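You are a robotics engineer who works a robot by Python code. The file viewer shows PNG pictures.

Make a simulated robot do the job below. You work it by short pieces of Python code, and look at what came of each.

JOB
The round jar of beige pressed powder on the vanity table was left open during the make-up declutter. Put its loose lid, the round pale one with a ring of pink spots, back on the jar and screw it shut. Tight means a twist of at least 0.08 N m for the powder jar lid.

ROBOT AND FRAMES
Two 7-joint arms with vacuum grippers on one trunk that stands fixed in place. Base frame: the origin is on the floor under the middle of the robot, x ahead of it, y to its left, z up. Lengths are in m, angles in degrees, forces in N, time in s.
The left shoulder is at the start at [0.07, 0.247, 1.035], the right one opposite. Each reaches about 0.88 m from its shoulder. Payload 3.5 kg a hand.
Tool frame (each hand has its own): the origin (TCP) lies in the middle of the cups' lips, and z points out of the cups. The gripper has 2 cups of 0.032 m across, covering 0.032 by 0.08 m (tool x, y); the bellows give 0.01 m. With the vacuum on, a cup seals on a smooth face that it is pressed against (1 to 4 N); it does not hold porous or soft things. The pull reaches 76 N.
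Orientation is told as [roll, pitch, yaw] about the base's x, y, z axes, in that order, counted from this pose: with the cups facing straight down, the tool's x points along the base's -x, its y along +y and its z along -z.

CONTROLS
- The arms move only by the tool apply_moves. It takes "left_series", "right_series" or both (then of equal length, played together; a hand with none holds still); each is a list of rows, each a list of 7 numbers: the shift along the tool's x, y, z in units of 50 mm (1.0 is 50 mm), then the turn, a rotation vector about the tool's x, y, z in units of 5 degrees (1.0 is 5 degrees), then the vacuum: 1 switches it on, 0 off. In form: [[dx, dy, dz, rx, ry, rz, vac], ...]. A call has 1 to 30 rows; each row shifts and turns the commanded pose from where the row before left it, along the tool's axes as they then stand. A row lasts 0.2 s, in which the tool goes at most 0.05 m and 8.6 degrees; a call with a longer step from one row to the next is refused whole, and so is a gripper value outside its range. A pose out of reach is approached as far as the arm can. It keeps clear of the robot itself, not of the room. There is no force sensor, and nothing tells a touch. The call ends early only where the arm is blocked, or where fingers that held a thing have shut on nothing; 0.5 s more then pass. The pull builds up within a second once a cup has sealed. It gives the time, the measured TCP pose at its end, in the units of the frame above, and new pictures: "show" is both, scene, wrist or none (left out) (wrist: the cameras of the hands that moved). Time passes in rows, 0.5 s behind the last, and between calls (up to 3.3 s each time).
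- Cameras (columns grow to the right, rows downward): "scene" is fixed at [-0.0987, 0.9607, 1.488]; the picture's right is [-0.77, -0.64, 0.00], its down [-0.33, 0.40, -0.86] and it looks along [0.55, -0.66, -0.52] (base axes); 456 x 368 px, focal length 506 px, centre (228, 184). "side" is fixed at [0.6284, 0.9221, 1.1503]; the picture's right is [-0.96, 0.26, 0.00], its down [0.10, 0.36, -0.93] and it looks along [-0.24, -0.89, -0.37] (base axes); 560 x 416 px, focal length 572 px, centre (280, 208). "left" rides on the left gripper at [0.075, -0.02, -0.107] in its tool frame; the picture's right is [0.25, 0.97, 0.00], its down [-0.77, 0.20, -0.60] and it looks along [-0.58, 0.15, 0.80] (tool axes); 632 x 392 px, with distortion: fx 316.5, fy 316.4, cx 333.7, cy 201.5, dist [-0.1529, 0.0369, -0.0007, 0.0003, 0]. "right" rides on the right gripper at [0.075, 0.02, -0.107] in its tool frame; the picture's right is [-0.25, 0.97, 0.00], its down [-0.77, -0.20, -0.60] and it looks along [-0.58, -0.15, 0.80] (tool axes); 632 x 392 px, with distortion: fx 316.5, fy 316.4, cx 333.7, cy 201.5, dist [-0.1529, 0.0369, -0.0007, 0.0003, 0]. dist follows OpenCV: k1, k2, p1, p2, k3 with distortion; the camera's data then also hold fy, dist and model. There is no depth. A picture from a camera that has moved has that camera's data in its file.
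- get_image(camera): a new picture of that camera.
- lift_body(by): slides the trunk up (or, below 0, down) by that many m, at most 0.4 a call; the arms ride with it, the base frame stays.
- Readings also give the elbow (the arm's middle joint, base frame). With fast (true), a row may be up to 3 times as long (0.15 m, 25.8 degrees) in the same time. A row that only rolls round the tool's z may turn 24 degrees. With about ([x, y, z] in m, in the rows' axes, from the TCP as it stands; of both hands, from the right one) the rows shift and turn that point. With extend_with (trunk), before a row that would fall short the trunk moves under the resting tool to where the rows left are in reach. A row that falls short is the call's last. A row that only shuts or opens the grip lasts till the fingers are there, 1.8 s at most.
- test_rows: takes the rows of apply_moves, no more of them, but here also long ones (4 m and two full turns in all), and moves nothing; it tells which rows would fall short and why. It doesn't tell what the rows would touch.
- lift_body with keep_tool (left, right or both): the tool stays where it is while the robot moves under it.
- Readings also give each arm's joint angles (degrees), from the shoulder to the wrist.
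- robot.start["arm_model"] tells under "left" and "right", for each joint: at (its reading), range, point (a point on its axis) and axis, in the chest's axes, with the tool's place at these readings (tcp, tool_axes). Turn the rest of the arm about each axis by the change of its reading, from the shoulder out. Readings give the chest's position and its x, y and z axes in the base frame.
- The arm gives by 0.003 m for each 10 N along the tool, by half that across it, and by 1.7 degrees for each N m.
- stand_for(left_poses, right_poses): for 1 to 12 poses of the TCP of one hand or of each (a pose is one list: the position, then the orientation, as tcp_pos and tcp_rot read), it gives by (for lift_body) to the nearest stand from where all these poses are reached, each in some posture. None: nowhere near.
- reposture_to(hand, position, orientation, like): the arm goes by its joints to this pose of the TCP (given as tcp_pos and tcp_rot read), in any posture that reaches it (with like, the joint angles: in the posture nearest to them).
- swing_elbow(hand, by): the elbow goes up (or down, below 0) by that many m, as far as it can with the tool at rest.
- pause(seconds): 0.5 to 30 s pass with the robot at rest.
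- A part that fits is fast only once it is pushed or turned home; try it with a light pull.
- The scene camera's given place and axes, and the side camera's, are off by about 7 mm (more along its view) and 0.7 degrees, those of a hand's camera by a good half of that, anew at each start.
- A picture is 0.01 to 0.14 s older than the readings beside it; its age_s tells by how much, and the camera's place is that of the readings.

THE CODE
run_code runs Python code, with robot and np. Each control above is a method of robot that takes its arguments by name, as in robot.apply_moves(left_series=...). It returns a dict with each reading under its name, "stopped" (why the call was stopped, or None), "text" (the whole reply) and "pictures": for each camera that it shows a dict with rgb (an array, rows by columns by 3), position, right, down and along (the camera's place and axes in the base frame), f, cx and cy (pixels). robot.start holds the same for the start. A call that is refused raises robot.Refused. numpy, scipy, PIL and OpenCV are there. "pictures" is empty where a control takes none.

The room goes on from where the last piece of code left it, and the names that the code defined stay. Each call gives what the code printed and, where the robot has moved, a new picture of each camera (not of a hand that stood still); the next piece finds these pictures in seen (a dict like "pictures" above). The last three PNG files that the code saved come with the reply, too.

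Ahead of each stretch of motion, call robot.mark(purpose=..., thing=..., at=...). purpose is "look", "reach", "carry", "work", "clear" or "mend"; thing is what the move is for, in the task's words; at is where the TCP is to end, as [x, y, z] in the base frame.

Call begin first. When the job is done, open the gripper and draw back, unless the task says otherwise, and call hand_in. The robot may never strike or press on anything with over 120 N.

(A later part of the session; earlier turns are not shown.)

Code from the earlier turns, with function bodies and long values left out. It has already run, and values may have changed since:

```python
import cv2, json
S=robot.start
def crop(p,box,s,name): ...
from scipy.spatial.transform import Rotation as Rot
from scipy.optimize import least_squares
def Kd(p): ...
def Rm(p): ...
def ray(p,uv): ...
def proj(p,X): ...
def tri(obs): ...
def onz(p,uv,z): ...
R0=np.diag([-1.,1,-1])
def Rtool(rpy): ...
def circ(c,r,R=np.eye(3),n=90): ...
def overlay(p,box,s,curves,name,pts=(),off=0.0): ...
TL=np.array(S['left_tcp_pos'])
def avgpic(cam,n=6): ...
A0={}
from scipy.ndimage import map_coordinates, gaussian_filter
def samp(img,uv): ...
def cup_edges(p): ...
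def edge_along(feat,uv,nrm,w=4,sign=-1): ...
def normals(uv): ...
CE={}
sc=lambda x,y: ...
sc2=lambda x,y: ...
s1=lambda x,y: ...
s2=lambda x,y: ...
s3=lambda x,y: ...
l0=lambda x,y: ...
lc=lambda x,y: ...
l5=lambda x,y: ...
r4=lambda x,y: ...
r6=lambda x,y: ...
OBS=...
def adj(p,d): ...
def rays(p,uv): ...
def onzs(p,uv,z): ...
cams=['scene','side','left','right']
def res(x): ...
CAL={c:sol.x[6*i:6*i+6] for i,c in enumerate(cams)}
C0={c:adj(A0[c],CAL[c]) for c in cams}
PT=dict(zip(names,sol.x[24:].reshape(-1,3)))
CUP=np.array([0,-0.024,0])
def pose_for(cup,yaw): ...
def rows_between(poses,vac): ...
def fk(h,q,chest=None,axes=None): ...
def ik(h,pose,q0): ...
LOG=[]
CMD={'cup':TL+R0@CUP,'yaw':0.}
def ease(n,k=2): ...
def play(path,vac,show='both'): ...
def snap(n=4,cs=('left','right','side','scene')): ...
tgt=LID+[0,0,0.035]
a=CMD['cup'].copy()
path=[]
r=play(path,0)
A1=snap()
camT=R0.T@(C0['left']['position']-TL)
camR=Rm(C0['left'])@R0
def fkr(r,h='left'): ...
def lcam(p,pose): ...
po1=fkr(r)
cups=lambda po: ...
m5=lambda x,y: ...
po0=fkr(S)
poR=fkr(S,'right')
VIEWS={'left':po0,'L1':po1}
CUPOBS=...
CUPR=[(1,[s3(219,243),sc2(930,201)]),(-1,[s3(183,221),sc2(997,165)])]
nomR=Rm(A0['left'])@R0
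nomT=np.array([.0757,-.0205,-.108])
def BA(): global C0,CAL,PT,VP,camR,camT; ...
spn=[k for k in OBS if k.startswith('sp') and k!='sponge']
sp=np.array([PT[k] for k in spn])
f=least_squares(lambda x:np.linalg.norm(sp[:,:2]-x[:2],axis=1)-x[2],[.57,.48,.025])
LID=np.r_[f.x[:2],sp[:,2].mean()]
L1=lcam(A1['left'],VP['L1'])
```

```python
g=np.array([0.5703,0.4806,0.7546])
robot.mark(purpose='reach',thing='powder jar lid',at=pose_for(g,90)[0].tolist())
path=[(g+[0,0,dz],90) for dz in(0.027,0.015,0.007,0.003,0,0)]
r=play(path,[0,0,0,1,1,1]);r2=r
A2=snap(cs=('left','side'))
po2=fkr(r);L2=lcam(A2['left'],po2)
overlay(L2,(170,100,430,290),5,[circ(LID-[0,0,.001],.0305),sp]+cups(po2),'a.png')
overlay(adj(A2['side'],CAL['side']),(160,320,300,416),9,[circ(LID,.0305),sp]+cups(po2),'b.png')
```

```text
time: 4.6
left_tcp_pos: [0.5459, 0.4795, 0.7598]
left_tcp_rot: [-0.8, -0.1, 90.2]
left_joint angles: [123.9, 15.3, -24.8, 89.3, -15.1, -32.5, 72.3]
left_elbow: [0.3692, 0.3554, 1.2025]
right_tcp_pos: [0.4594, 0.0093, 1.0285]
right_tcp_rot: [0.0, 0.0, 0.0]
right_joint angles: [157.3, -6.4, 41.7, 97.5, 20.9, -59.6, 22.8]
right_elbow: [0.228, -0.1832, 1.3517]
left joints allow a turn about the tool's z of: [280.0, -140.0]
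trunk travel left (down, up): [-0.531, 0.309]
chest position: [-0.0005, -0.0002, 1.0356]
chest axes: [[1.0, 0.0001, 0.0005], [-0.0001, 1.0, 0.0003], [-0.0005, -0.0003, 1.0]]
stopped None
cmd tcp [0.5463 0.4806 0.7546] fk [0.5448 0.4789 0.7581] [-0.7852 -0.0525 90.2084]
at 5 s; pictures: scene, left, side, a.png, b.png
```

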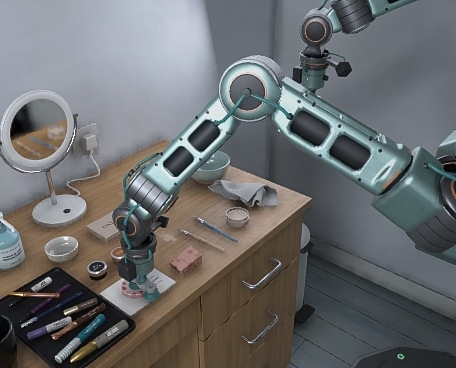

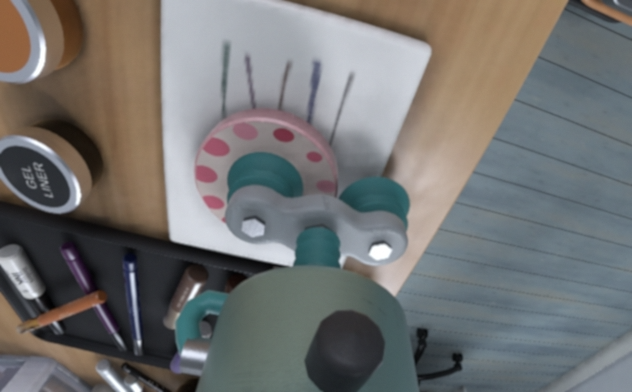

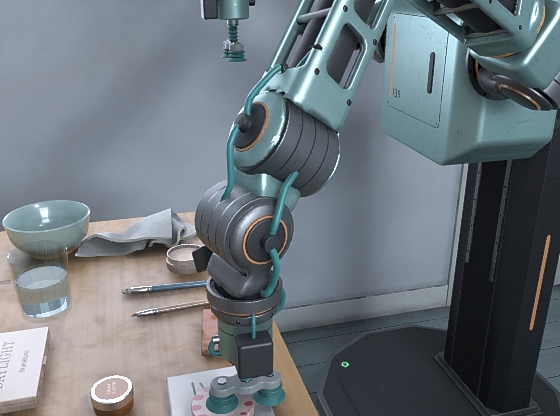

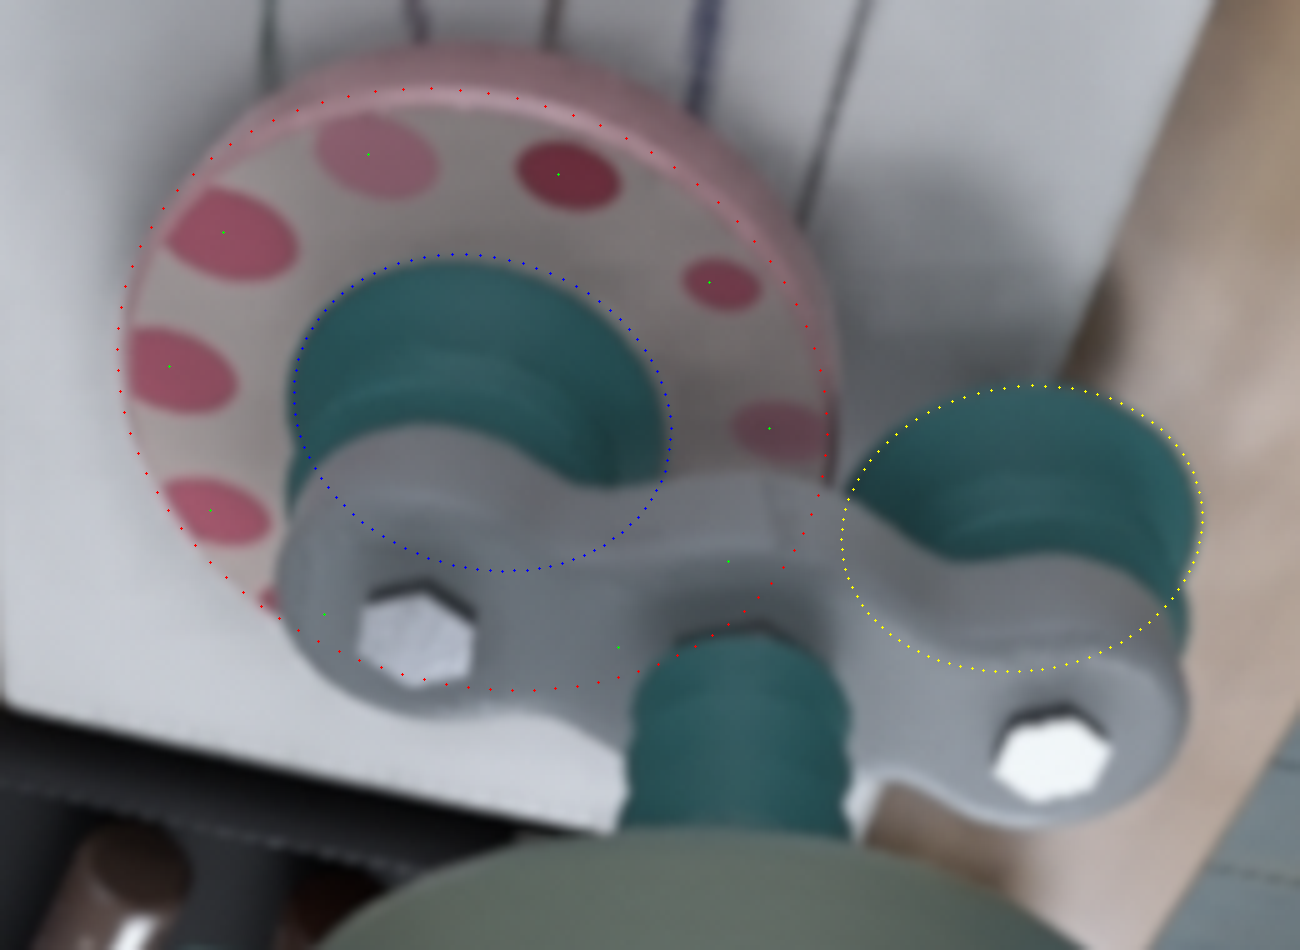

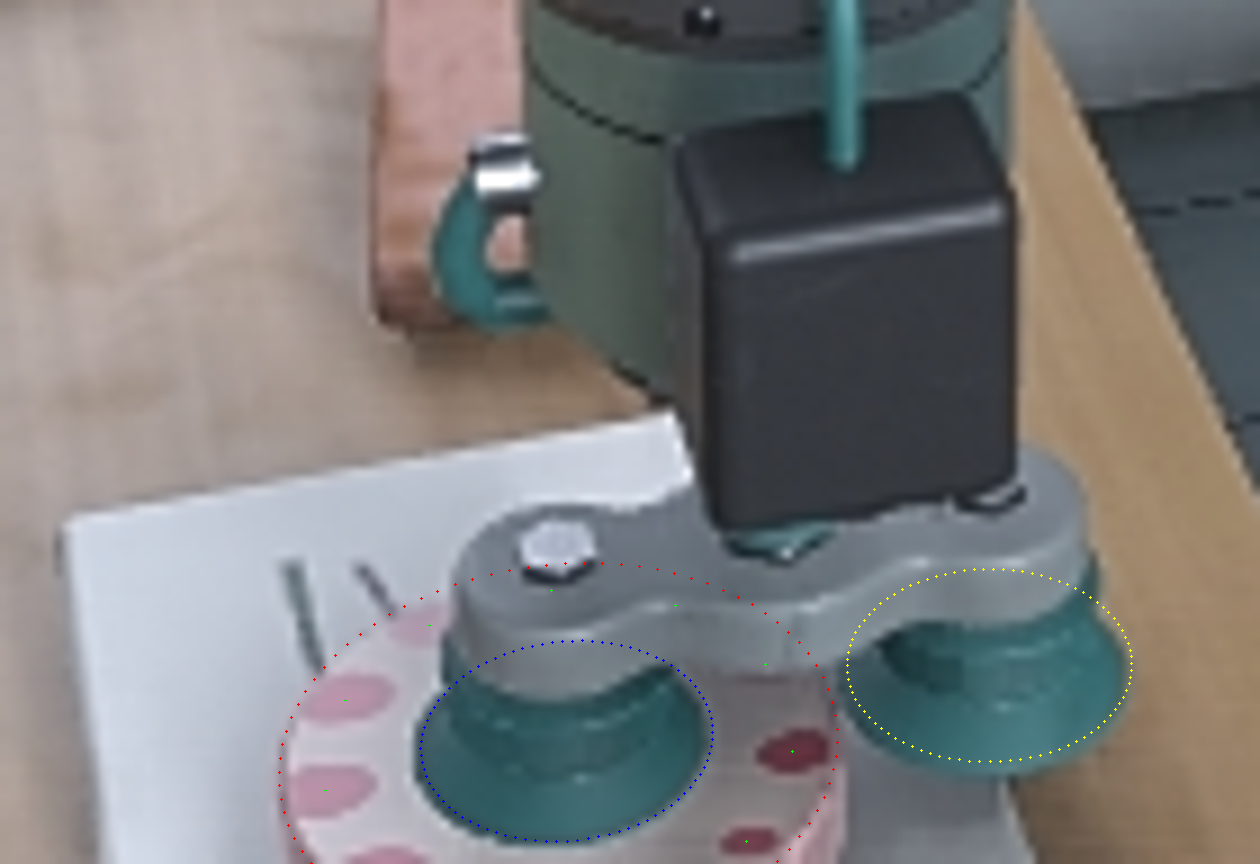

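```python
JAR=np.array([0.5666,0.1458,0.7625])
robot.mark(purpose='carry',thing='powder jar lid',at=pose_for(JAR+[0,0,.006],170)[0].tolist())
path=[(g+d,90) for d in([0,0,.005],[0,0,.017],[0,-.003,.035],[0,-.010,.050])]
r=play(path,1);r3=r
A3=snap(cs=('left','side','scene'))
po3=fkr(r);L3=lcam(A3['left'],po3)
lidc=lambda po,off=np.zeros(3):[circ(po[0]+po[1]@(CUP+off+[0,0,dz]),.0303,po[1]) for dz in(.001,.0115)]
overlay(L3,(170,100,430,290),5,lidc(po3)+cups(po3),'a.png')
overlay(adj(A3['side'],CAL['side']),(160,300,300,416),9,lidc(po3)+cups(po3),'b.png')
```

```text
time: 6.0
left_tcp_pos: [0.5461, 0.4702, 0.8049]
left_tcp_rot: [-0.5, 0.0, 90.1]
left_joint angles: [130.1, 13.3, -25.6, 91.6, -14.6, -36.8, 72.7]
left_elbow: [0.3505, 0.3429, 1.2387]
right_tcp_pos: [0.46, 0.0099, 1.0282]
right_tcp_rot: [0.0, 0.0, 0.0]
right_joint angles: [157.3, -6.4, 41.7, 97.4, 20.9, -59.6, 22.8]
right_elbow: [0.228, -0.1832, 1.3517]
left joints allow a turn about the tool's z of: [270.0, -140.0]
trunk travel left (down, up): [-0.531, 0.309]
chest position: [0.0014, -0.0003, 1.0355]
chest axes: [[1.0, 0.0, -0.0002], [0.0, 1.0, -0.0003], [0.0002, 0.0003, 1.0]]
stopped None
cmd tcp [0.5463 0.4706 0.8046] fk [0.547  0.4687 0.8055] [-0.5085  0.0819 90.2176]
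at 6 s; pictures: scene, left, side, a.png, b.png
```

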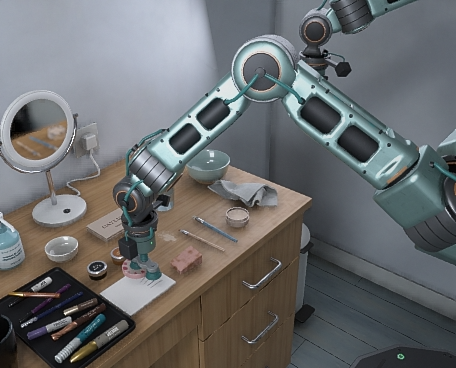

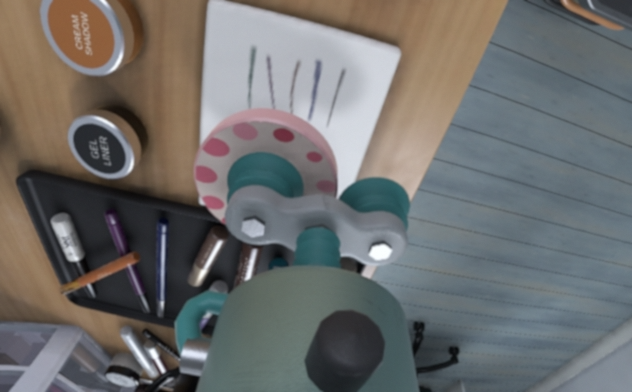

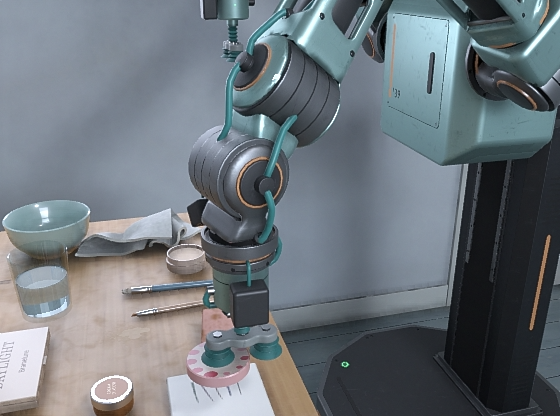

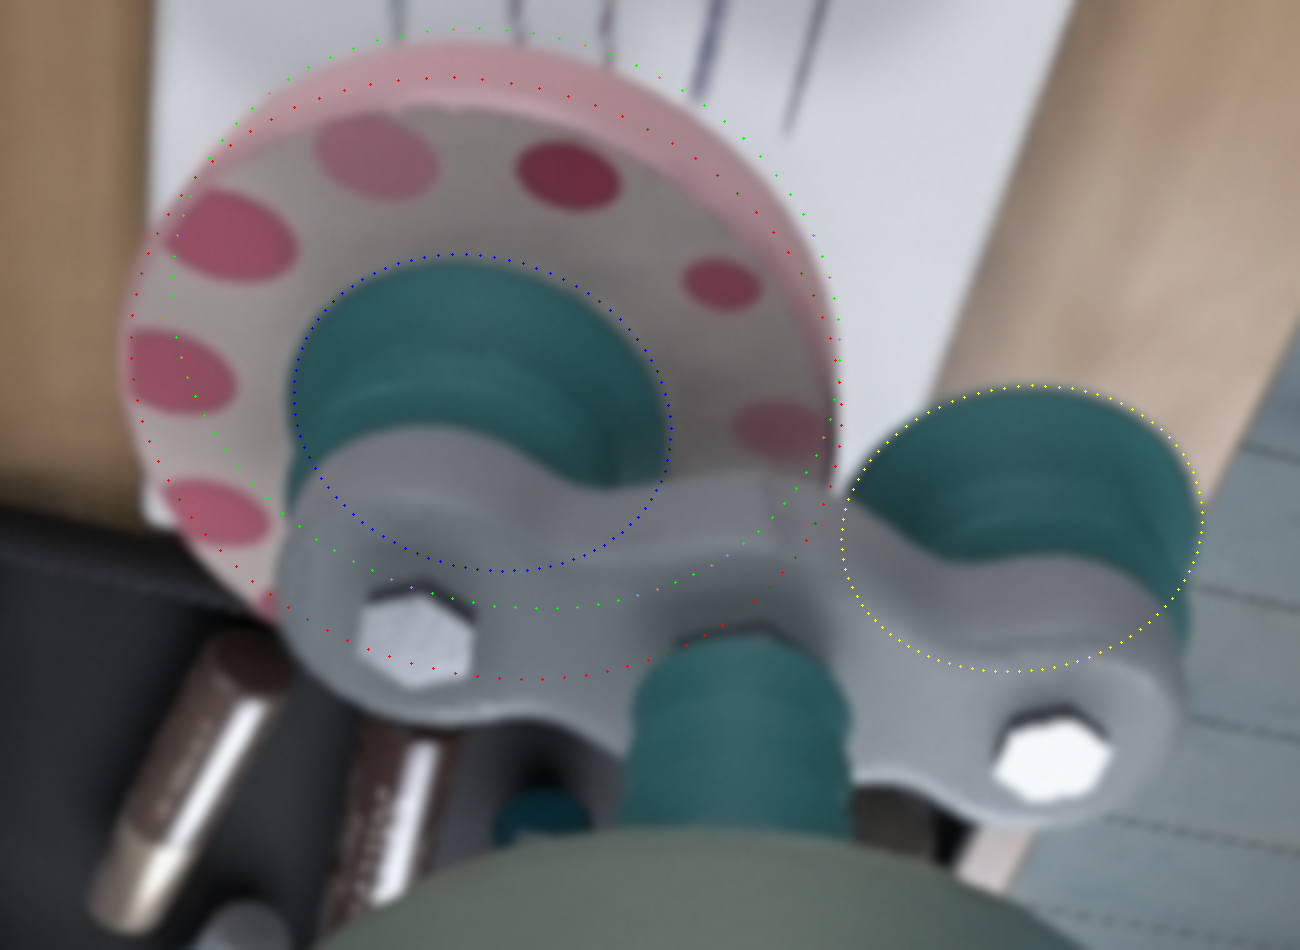

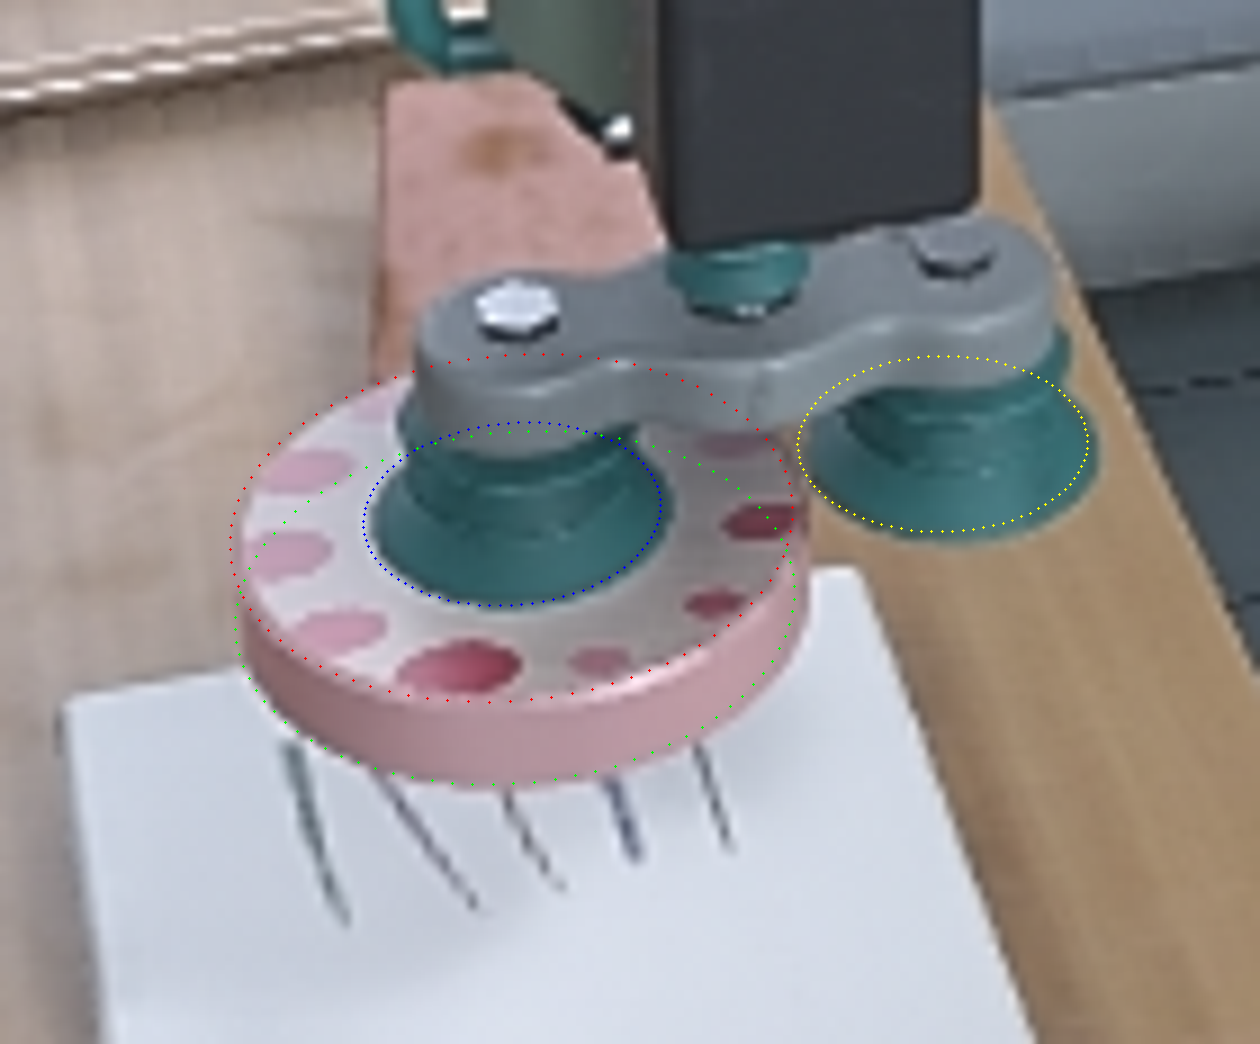

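```python
tgt=np.r_[JAR[:2],0.800]
robot.mark(purpose='carry',thing='powder jar lid',at=pose_for(tgt,170)[0].tolist())
a=CMD['cup'].copy()
path=[(a+(tgt-a)*s+[0,0,0.02*np.sin(np.pi*s)],90+80*s) for s in ease(12)]
r=play(path,1);r4=r
A4=snap()
po4=fkr(r);L4=lcam(A4['left'],po4)
jarc=lambda J:[circ(J,.028),circ(J-[0,0,.0085],.030),circ(J-[0,0,.022],.030)]
off=np.array([0,0,-.0012])
overlay(L4,(170,40,430,250),5,jarc(JAR)+lidc(po4,off),'a.png')
overlay(adj(A4['side'],CAL['side']),(140,190,240,290),11,jarc(JAR)+lidc(po4,off),'b.png')
overlay(adj(dict(A0['right'],rgb=A4['right']['rgb']),CAL['right']),(400,70,520,170),10,jarc(JAR)+lidc(po4,off),'c.png')
```

```text
time: 9.1
left_tcp_pos: [0.5624, 0.1197, 0.8025]
left_tcp_rot: [0.3, -0.2, 169.9]
left_joint angles: [128.6, -0.7, 24.3, 95.0, 22.1, -34.3, 173.3]
left_elbow: [0.3665, 0.2327, 1.2353]
right_tcp_pos: [0.4598, 0.0095, 1.0284]
right_tcp_rot: [0.0, 0.0, 0.0]
right_joint angles: [157.3, -6.4, 41.7, 97.4, 20.9, -59.7, 22.8]
right_elbow: [0.227, -0.1877, 1.3505]
left joints allow a turn about the tool's z of: [140.0, -20.0]
trunk travel left (down, up): [-0.531, 0.309]
chest position: [0.0011, -0.0006, 1.0352]
chest axes: [[1.0, 0.0, 0.0001], [0.0, 1.0, 0.0001], [-0.0001, -0.0001, 1.0]]
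stopped None
cmd tcp [0.5624 0.1222 0.8   ] fk [0.5625 0.1195 0.8026] [  0.1893  -0.2698 169.867 ]
at 9 s; pictures: scene, left, side, a.png, b.png, c.png
```

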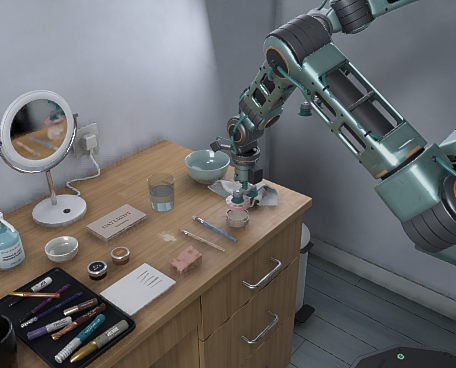

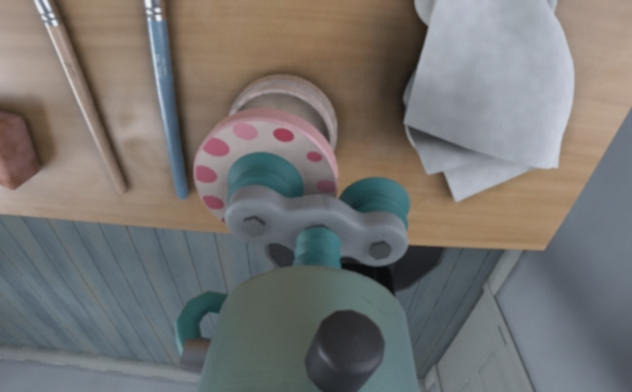

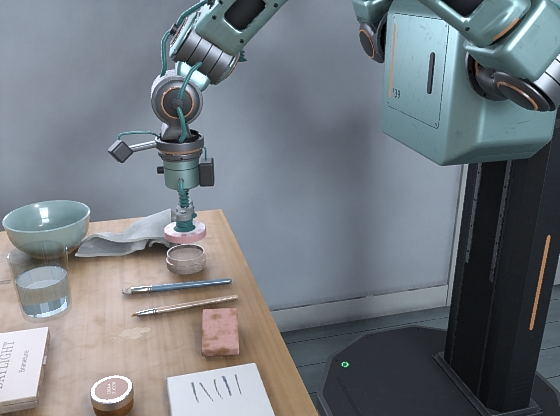

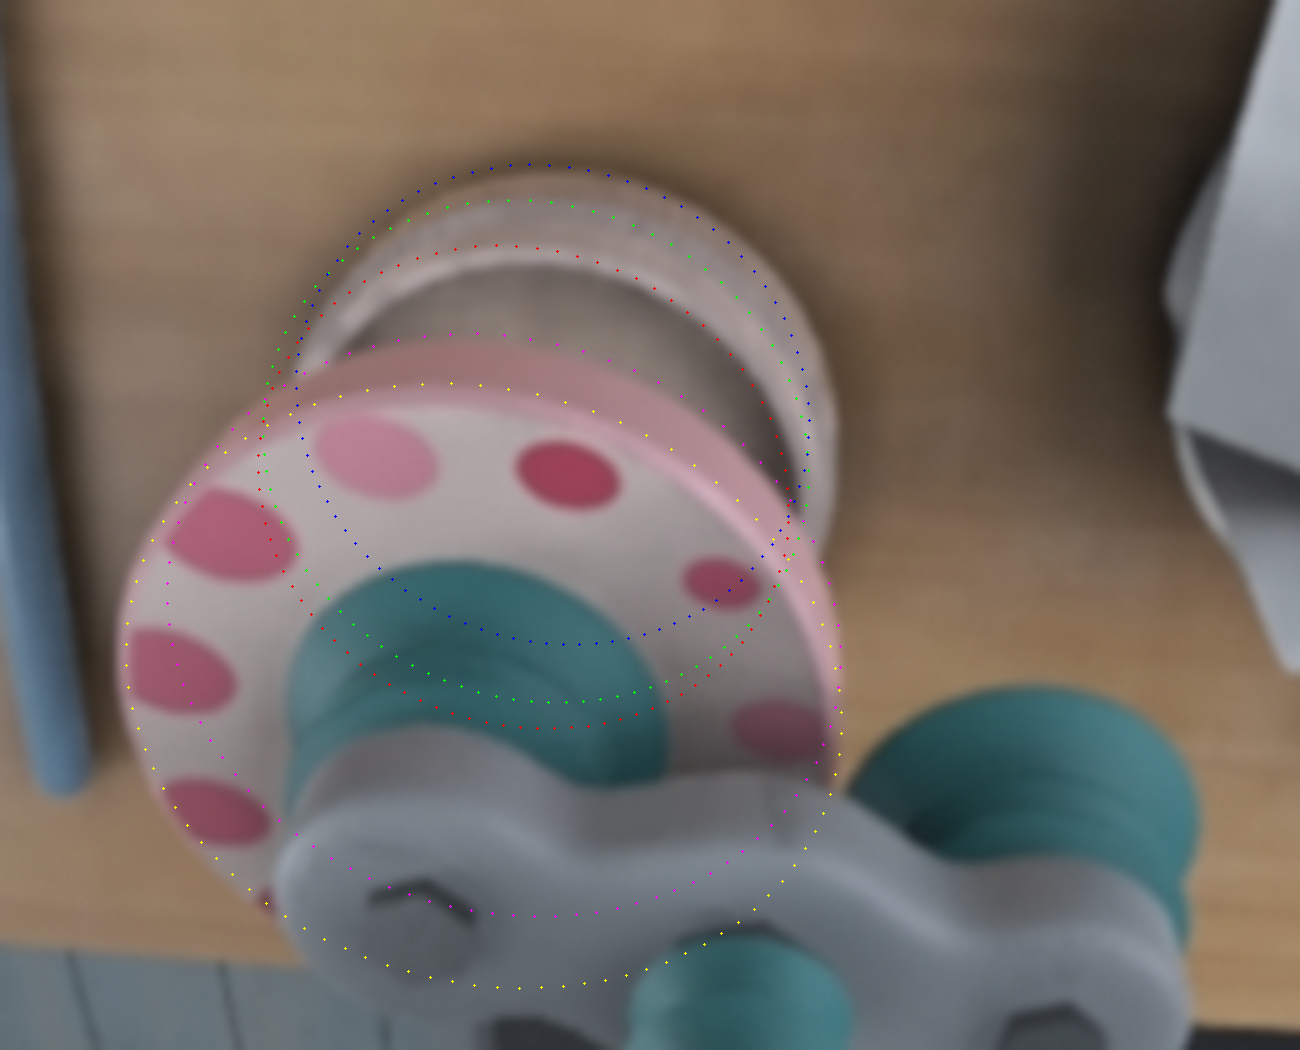

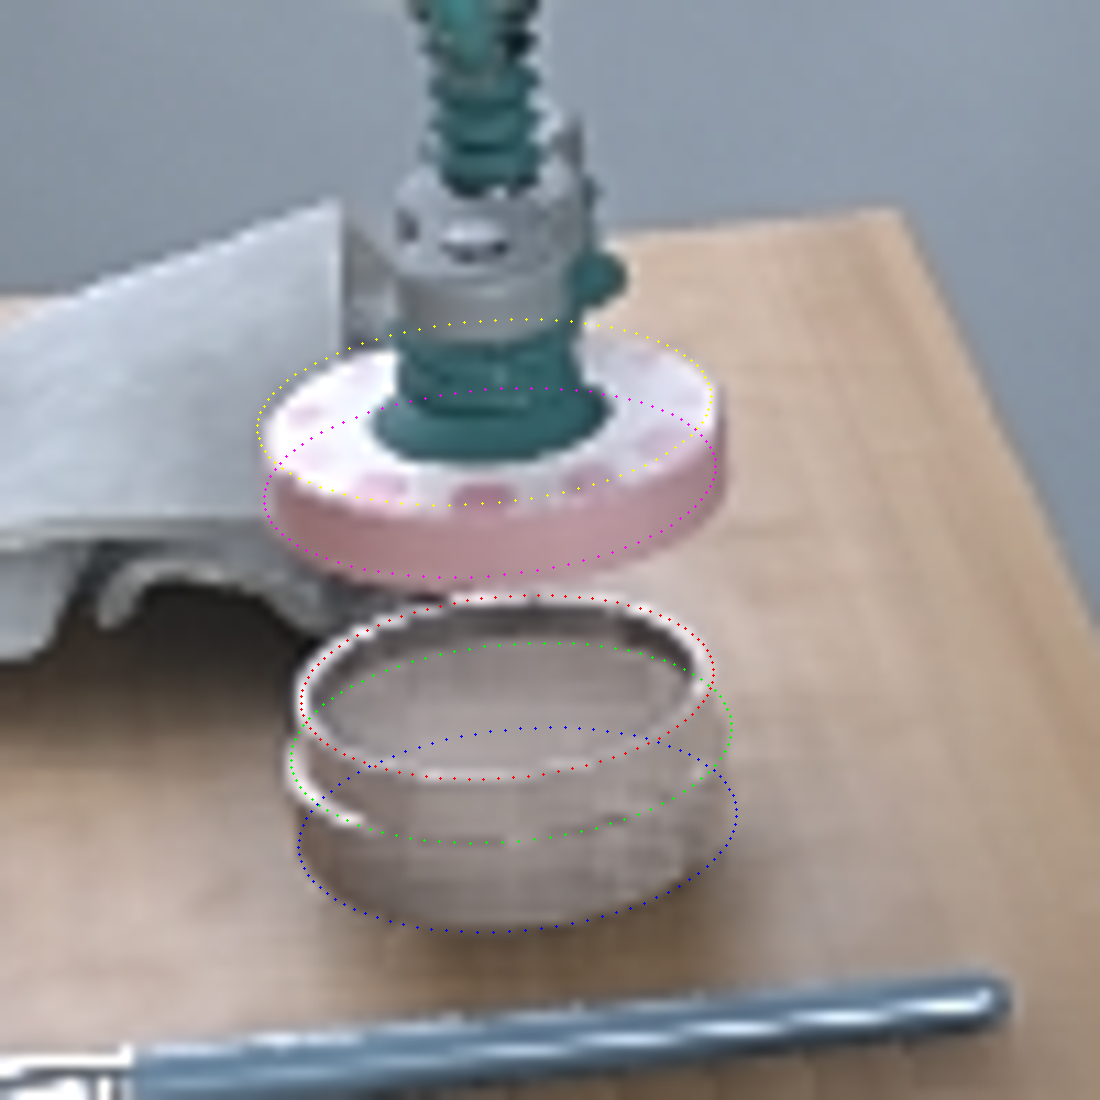

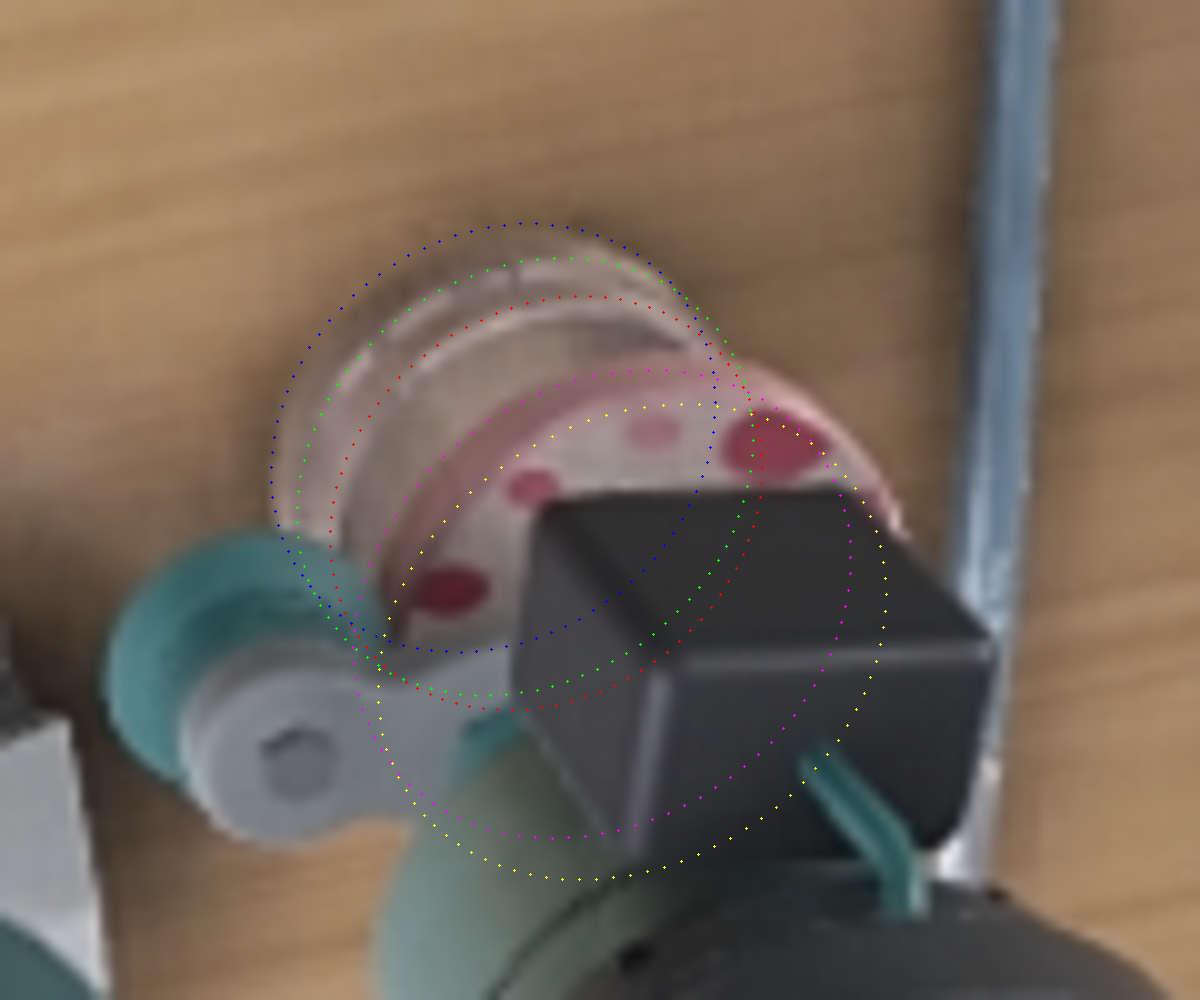

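```python
def gray(p): return np.asarray(p['rgb'],np.float32).mean(2)
def shift(pa,pb,box):
    a=gray(pa)[box[1]:box[3],box[0]:box[2]];b=gray(pb)[box[1]:box[3],box[0]:box[2]]
    w=np.eye(2,3,dtype=np.float32);cc,w=cv2.findTransformECC(a,b,w,cv2.MOTION_TRANSLATION,(3,100,1e-6),None,1);return w[:,2],round(cc,3)
print('right cam shift',shift(A0['right'],A4['right'],(485,45,560,110)),shift(A0['right'],A4['right'],(270,60,390,150)))
from scipy.ndimage import gaussian_filter1d
def ridge(p,curve,w=2.0,sh=(0,0)):
    uv=proj(p,curve)+sh;n=normals(uv);s=np.arange(-w-3,w+3.01,0.1)
    pr=map_coordinates(gray(p),[(uv[:,None,1]+s*n[:,None,1])-.5,(uv[:,None,0]+s*n[:,None,0])-.5],order=3)
    g=-gaussian_filter1d(pr-pr.mean(),8,axis=1,order=2)[:,30:-30];i=g.argmax(1)
    return uv+s[30:-30][i][:,None]*n,g.max(1)*100,(i>0)&(i<g.shape[1]-1),n
RG={}
for c in('right','side','scene'):
    e,g,ok,n=ridge(C0[c],circ(JAR,.0275),1.3);RG[c]=e[ok&(g>4)]
e,g,ok,n=ridge(L4,circ(JAR,.0275,n=160),3,(5,1));RG['L4']=e[ok&(g>1)&(e[:,1]<102+(e[:,0]-238)*.36)]
# lid spots in the tool frame, from the lid model
spl={k:PT[k]-LID for k in spn}
inh={'sp0':(568,475),'sp1':(722,583),'sp2':(781,730),'sp10':(377,456),'sp9':(230,535),'sp8':(177,671)}
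inh={k:np.array([170+u/5,40+v/5]) for k,(u,v) in inh.items()}
Rz=lambda a:Rot.from_euler('z',a,degrees=True).as_matrix()
ext=[('right','sp3',(400+447/10,70+591/10)),('right','sp4',(400+534/10,70+488/10)),('right','sp6',(400+776/10,70+444/10)),
     ('side','sp6',(140+481/11,190+498/11)),('side','sp7',(140+380/11,190+490/11)),('side','sp9',(140+304/11,190+416/11))]
def res(x):
    T=po4[0]+x[:3];J=JAR+x[3:6];rr=.0275+x[6];po=(T,po4[1]);Lc=T+po[1]@(CUP+x[7:10]);Rl=Rz(80+x[10]*100);L=lcam(A4['left'],po);r=[]
    for c,e in RG.items():
        cam=L if c=='L4' else C0[c];cv=proj(cam,circ(J,rr,n=721));n=normals(cv)
        i=np.linalg.norm(e[:,None]-cv,axis=2).argmin(1);r+=list(((e-cv[i])*n[i]).sum(1)/0.8)
    for k,u in inh.items(): r+=list((proj(L,Lc+Rl@spl[k])[0]-u)/.4)
    for c,k,u in ext: r+=list((proj(C0[c],Lc+Rl@spl[k])[0]-u)/.3)
    r+=list((proj(C0['side'],T+po[1]@(CUP+[0,0,-.001]))[0]-(140+492/11,190+418/11))/.3)
    r+=list(x[:3]/.003)+[(x[9]+.0012)/.0005]
    return np.array(r)
s=least_squares(res,np.zeros(11),loss='soft_l1',x_scale=.001,diff_step=None);x=s.x
print(s.cost,len(s.fun),x)
T4=po4[0]+x[:3];J4=JAR+x[3:6];Lc=T4+po4[1]@(CUP+x[7:10]);LOFF=x[7:10].copy()
print('lid',Lc,'jar',J4,'lid-jar',Lc-J4,'cmd',CMD)
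L4=lcam(A4['left'],(T4,po4[1]))
overlay(L4,(170,40,430,250),5,[circ(J4,.0275+x[6]),RG['L4']]+lidc((T4,po4[1]),LOFF),'a.png')
overlay(C0['right'],(410,80,500,160),12,[circ(J4,.0275+x[6]),RG['right']],'b.png')
overlay(adj(A4['scene'],CAL['scene']),(205,170,275,235),14,[circ(J4,.0275+x[6])]+lidc((T4,po4[1]),LOFF),'c.png')
```

```text
right cam shift (array([ 0.2938, -0.1903], dtype=float32), 0.905) (array([-0.0001, -0.0738], dtype=float32), 0.995)
202.69604681122485 351 [ 0.0003  0.0022 -0.0018  0.0008 -0.0006  0.0002 -0.0002 -0.0006 -0.0002
 -0.0012 -0.0047]
lid [0.5664 0.1456 0.802 ] jar [0.5674 0.1452 0.7627] lid-jar [-0.001   0.0005  0.0393] cmd {'cup': array([0.5666, 0.1458, 0.8   ]), 'yaw': np.float64(170.0)}
at 9 s; pictures: a.png, b.png, c.png
```

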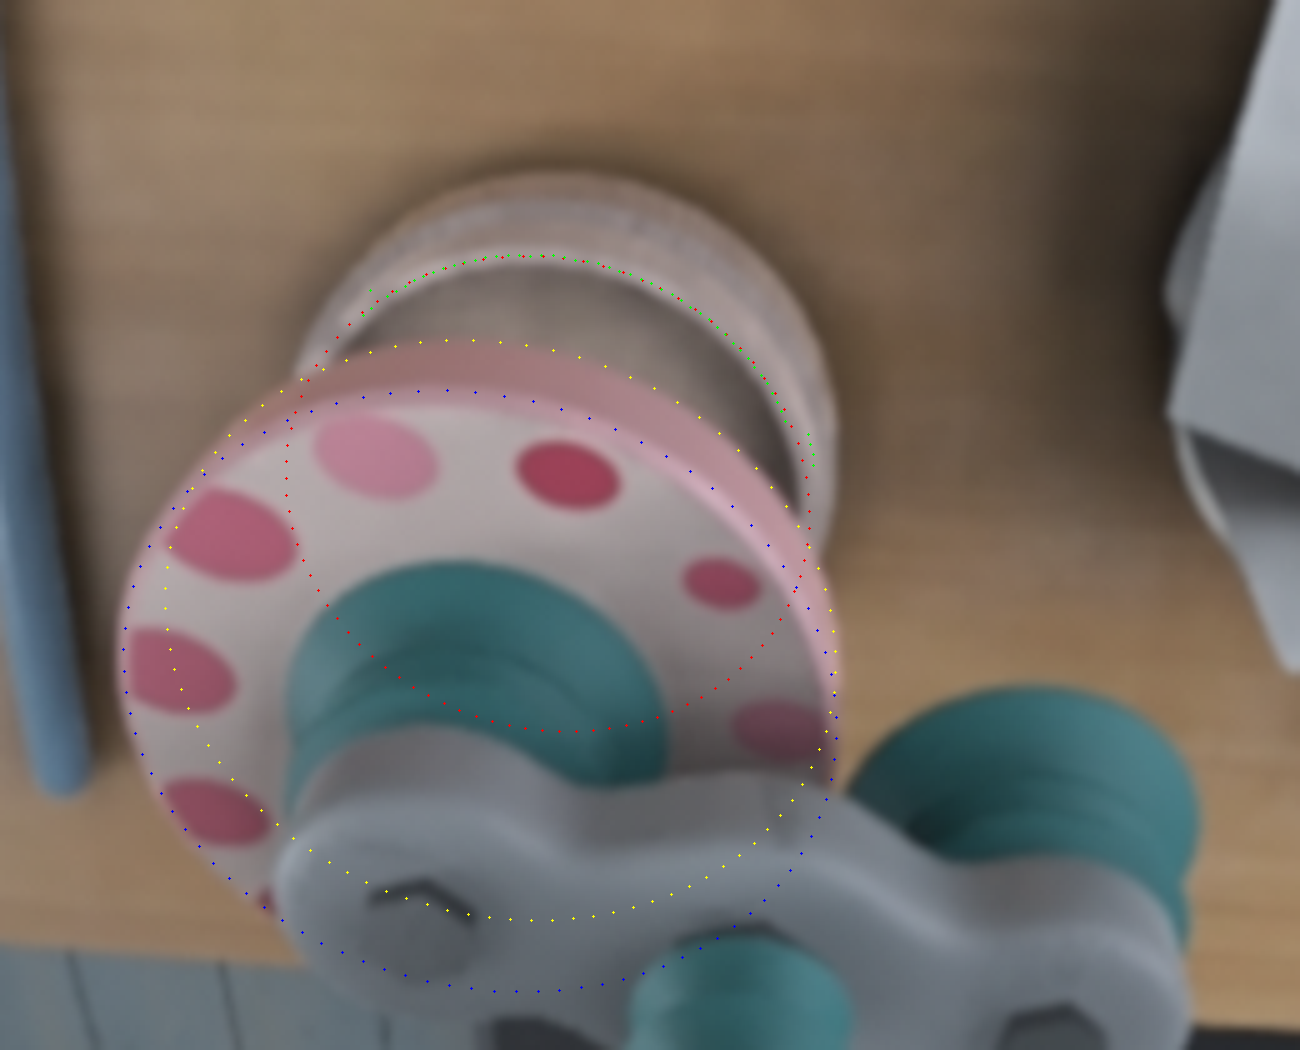

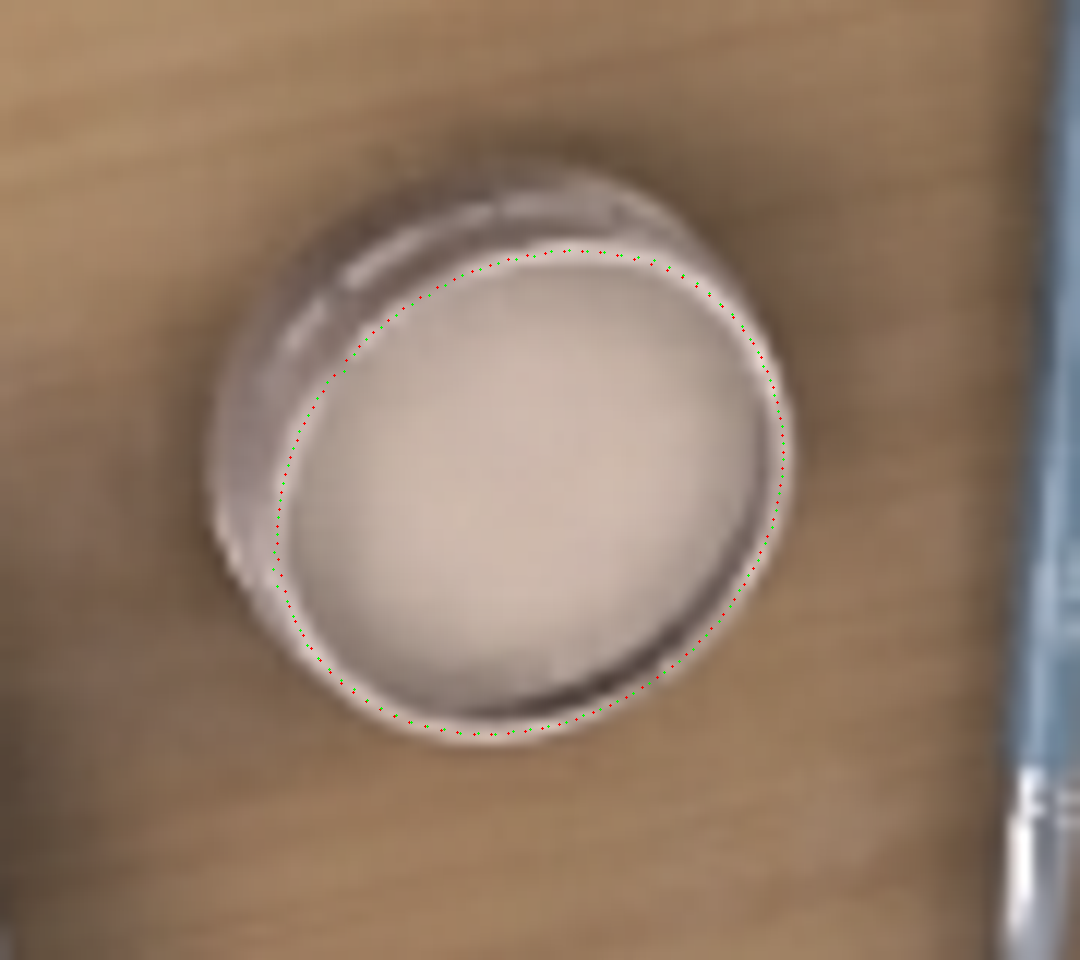

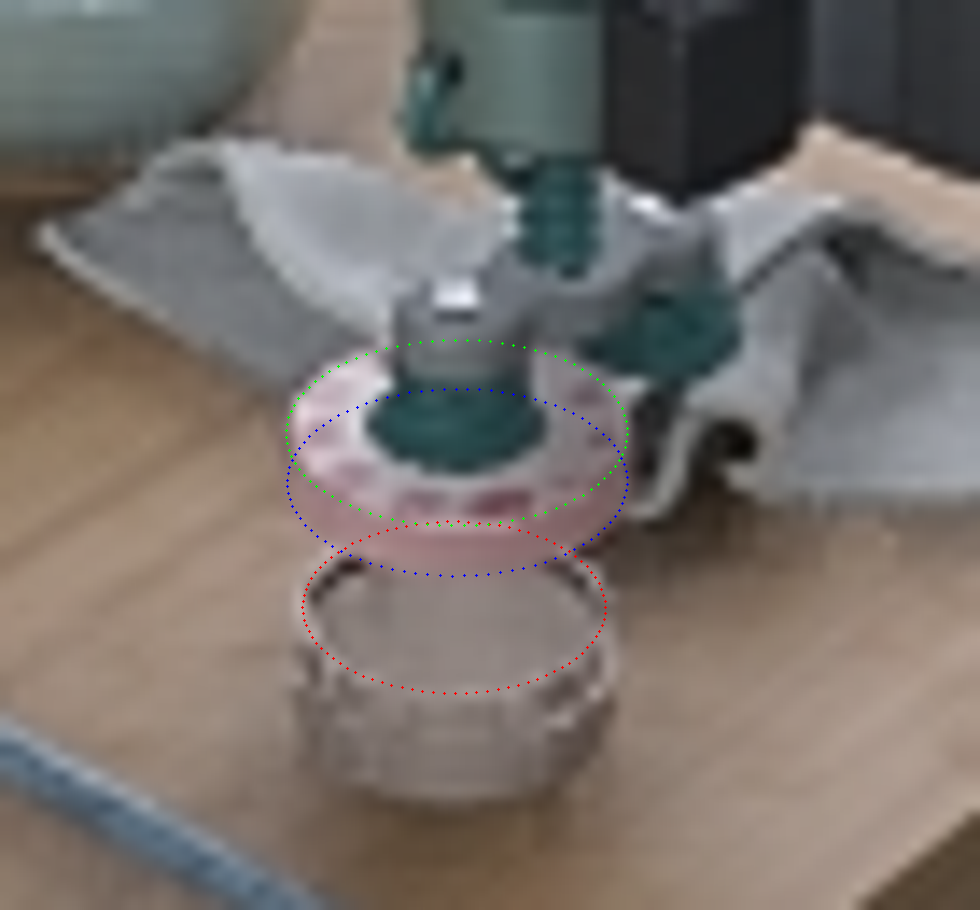

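```python
tcp,R=pose_for(CMD['cup'],CMD['yaw'])
CUP=np.array([-0.0005,-0.0242,0]);CMD['cup']=tcp+R@CUP;LOFF=np.array([0,0,-.0012])
ax=CMD['cup'][:2]+[0.001,-0.0005];print(ax)
robot.mark(purpose='carry',thing='powder jar lid',at=pose_for(np.r_[ax,0.7755],170)[0].tolist())
r=play([(np.r_[ax,z],170) for z in(0.794,0.785,0.7785,0.7755)],1);r5=r
A5=snap()
po5=(pose_for(CMD['cup'],170)[0],fkr(r)[1]);L5=lcam(A5['left'],po5)
def fixed(A,c): return dict(C0[c],rgb=A[c]['rgb'])
lidw=lambda z,xy=None:[circ(np.r_[J4[:2] if xy is None else xy,z-dz],.0303) for dz in(.001,.0115)]
overlay(L5,(170,60,430,250),5,[circ(J4-[0,0,.0085],.030),circ(J4-[0,0,.021],.030)],'a.png')
overlay(fixed(A5,'side'),(150,215,225,285),14,lidw(0.7772),'b.png')
overlay(fixed(A5,'right'),(410,80,500,160),12,lidw(0.7772),'c.png')
```

```text
[0.5671 0.1456]
time: 10.6
left_tcp_pos: [0.5629, 0.1208, 0.7776]
left_tcp_rot: [0.3, -0.2, 169.8]
left_joint angles: [124.3, 1.3, 27.6, 93.8, 27.2, -31.1, 170.5]
left_elbow: [0.3843, 0.2409, 1.2113]
right_tcp_pos: [0.46, 0.0095, 1.0283]
right_tcp_rot: [0.0, 0.0, 0.0]
right_joint angles: [157.3, -6.4, 41.7, 97.4, 20.9, -59.7, 22.8]
right_elbow: [0.227, -0.1877, 1.3505]
left joints allow a turn about the tool's z of: [160.0, -20.0]
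trunk travel left (down, up): [-0.53, 0.31]
chest position: [-0.0003, -0.0005, 1.0342]
chest axes: [[1.0, 0.0, -0.0001], [0.0, 1.0, 0.0001], [0.0001, -0.0001, 1.0]]
stopped None
cmd tcp [0.5634 0.1217 0.7755] fk [0.5623 0.12   0.7773] [  0.1404  -0.1416 169.8889]
at 11 s; pictures: scene, left, side, a.png, b.png, c.png
```

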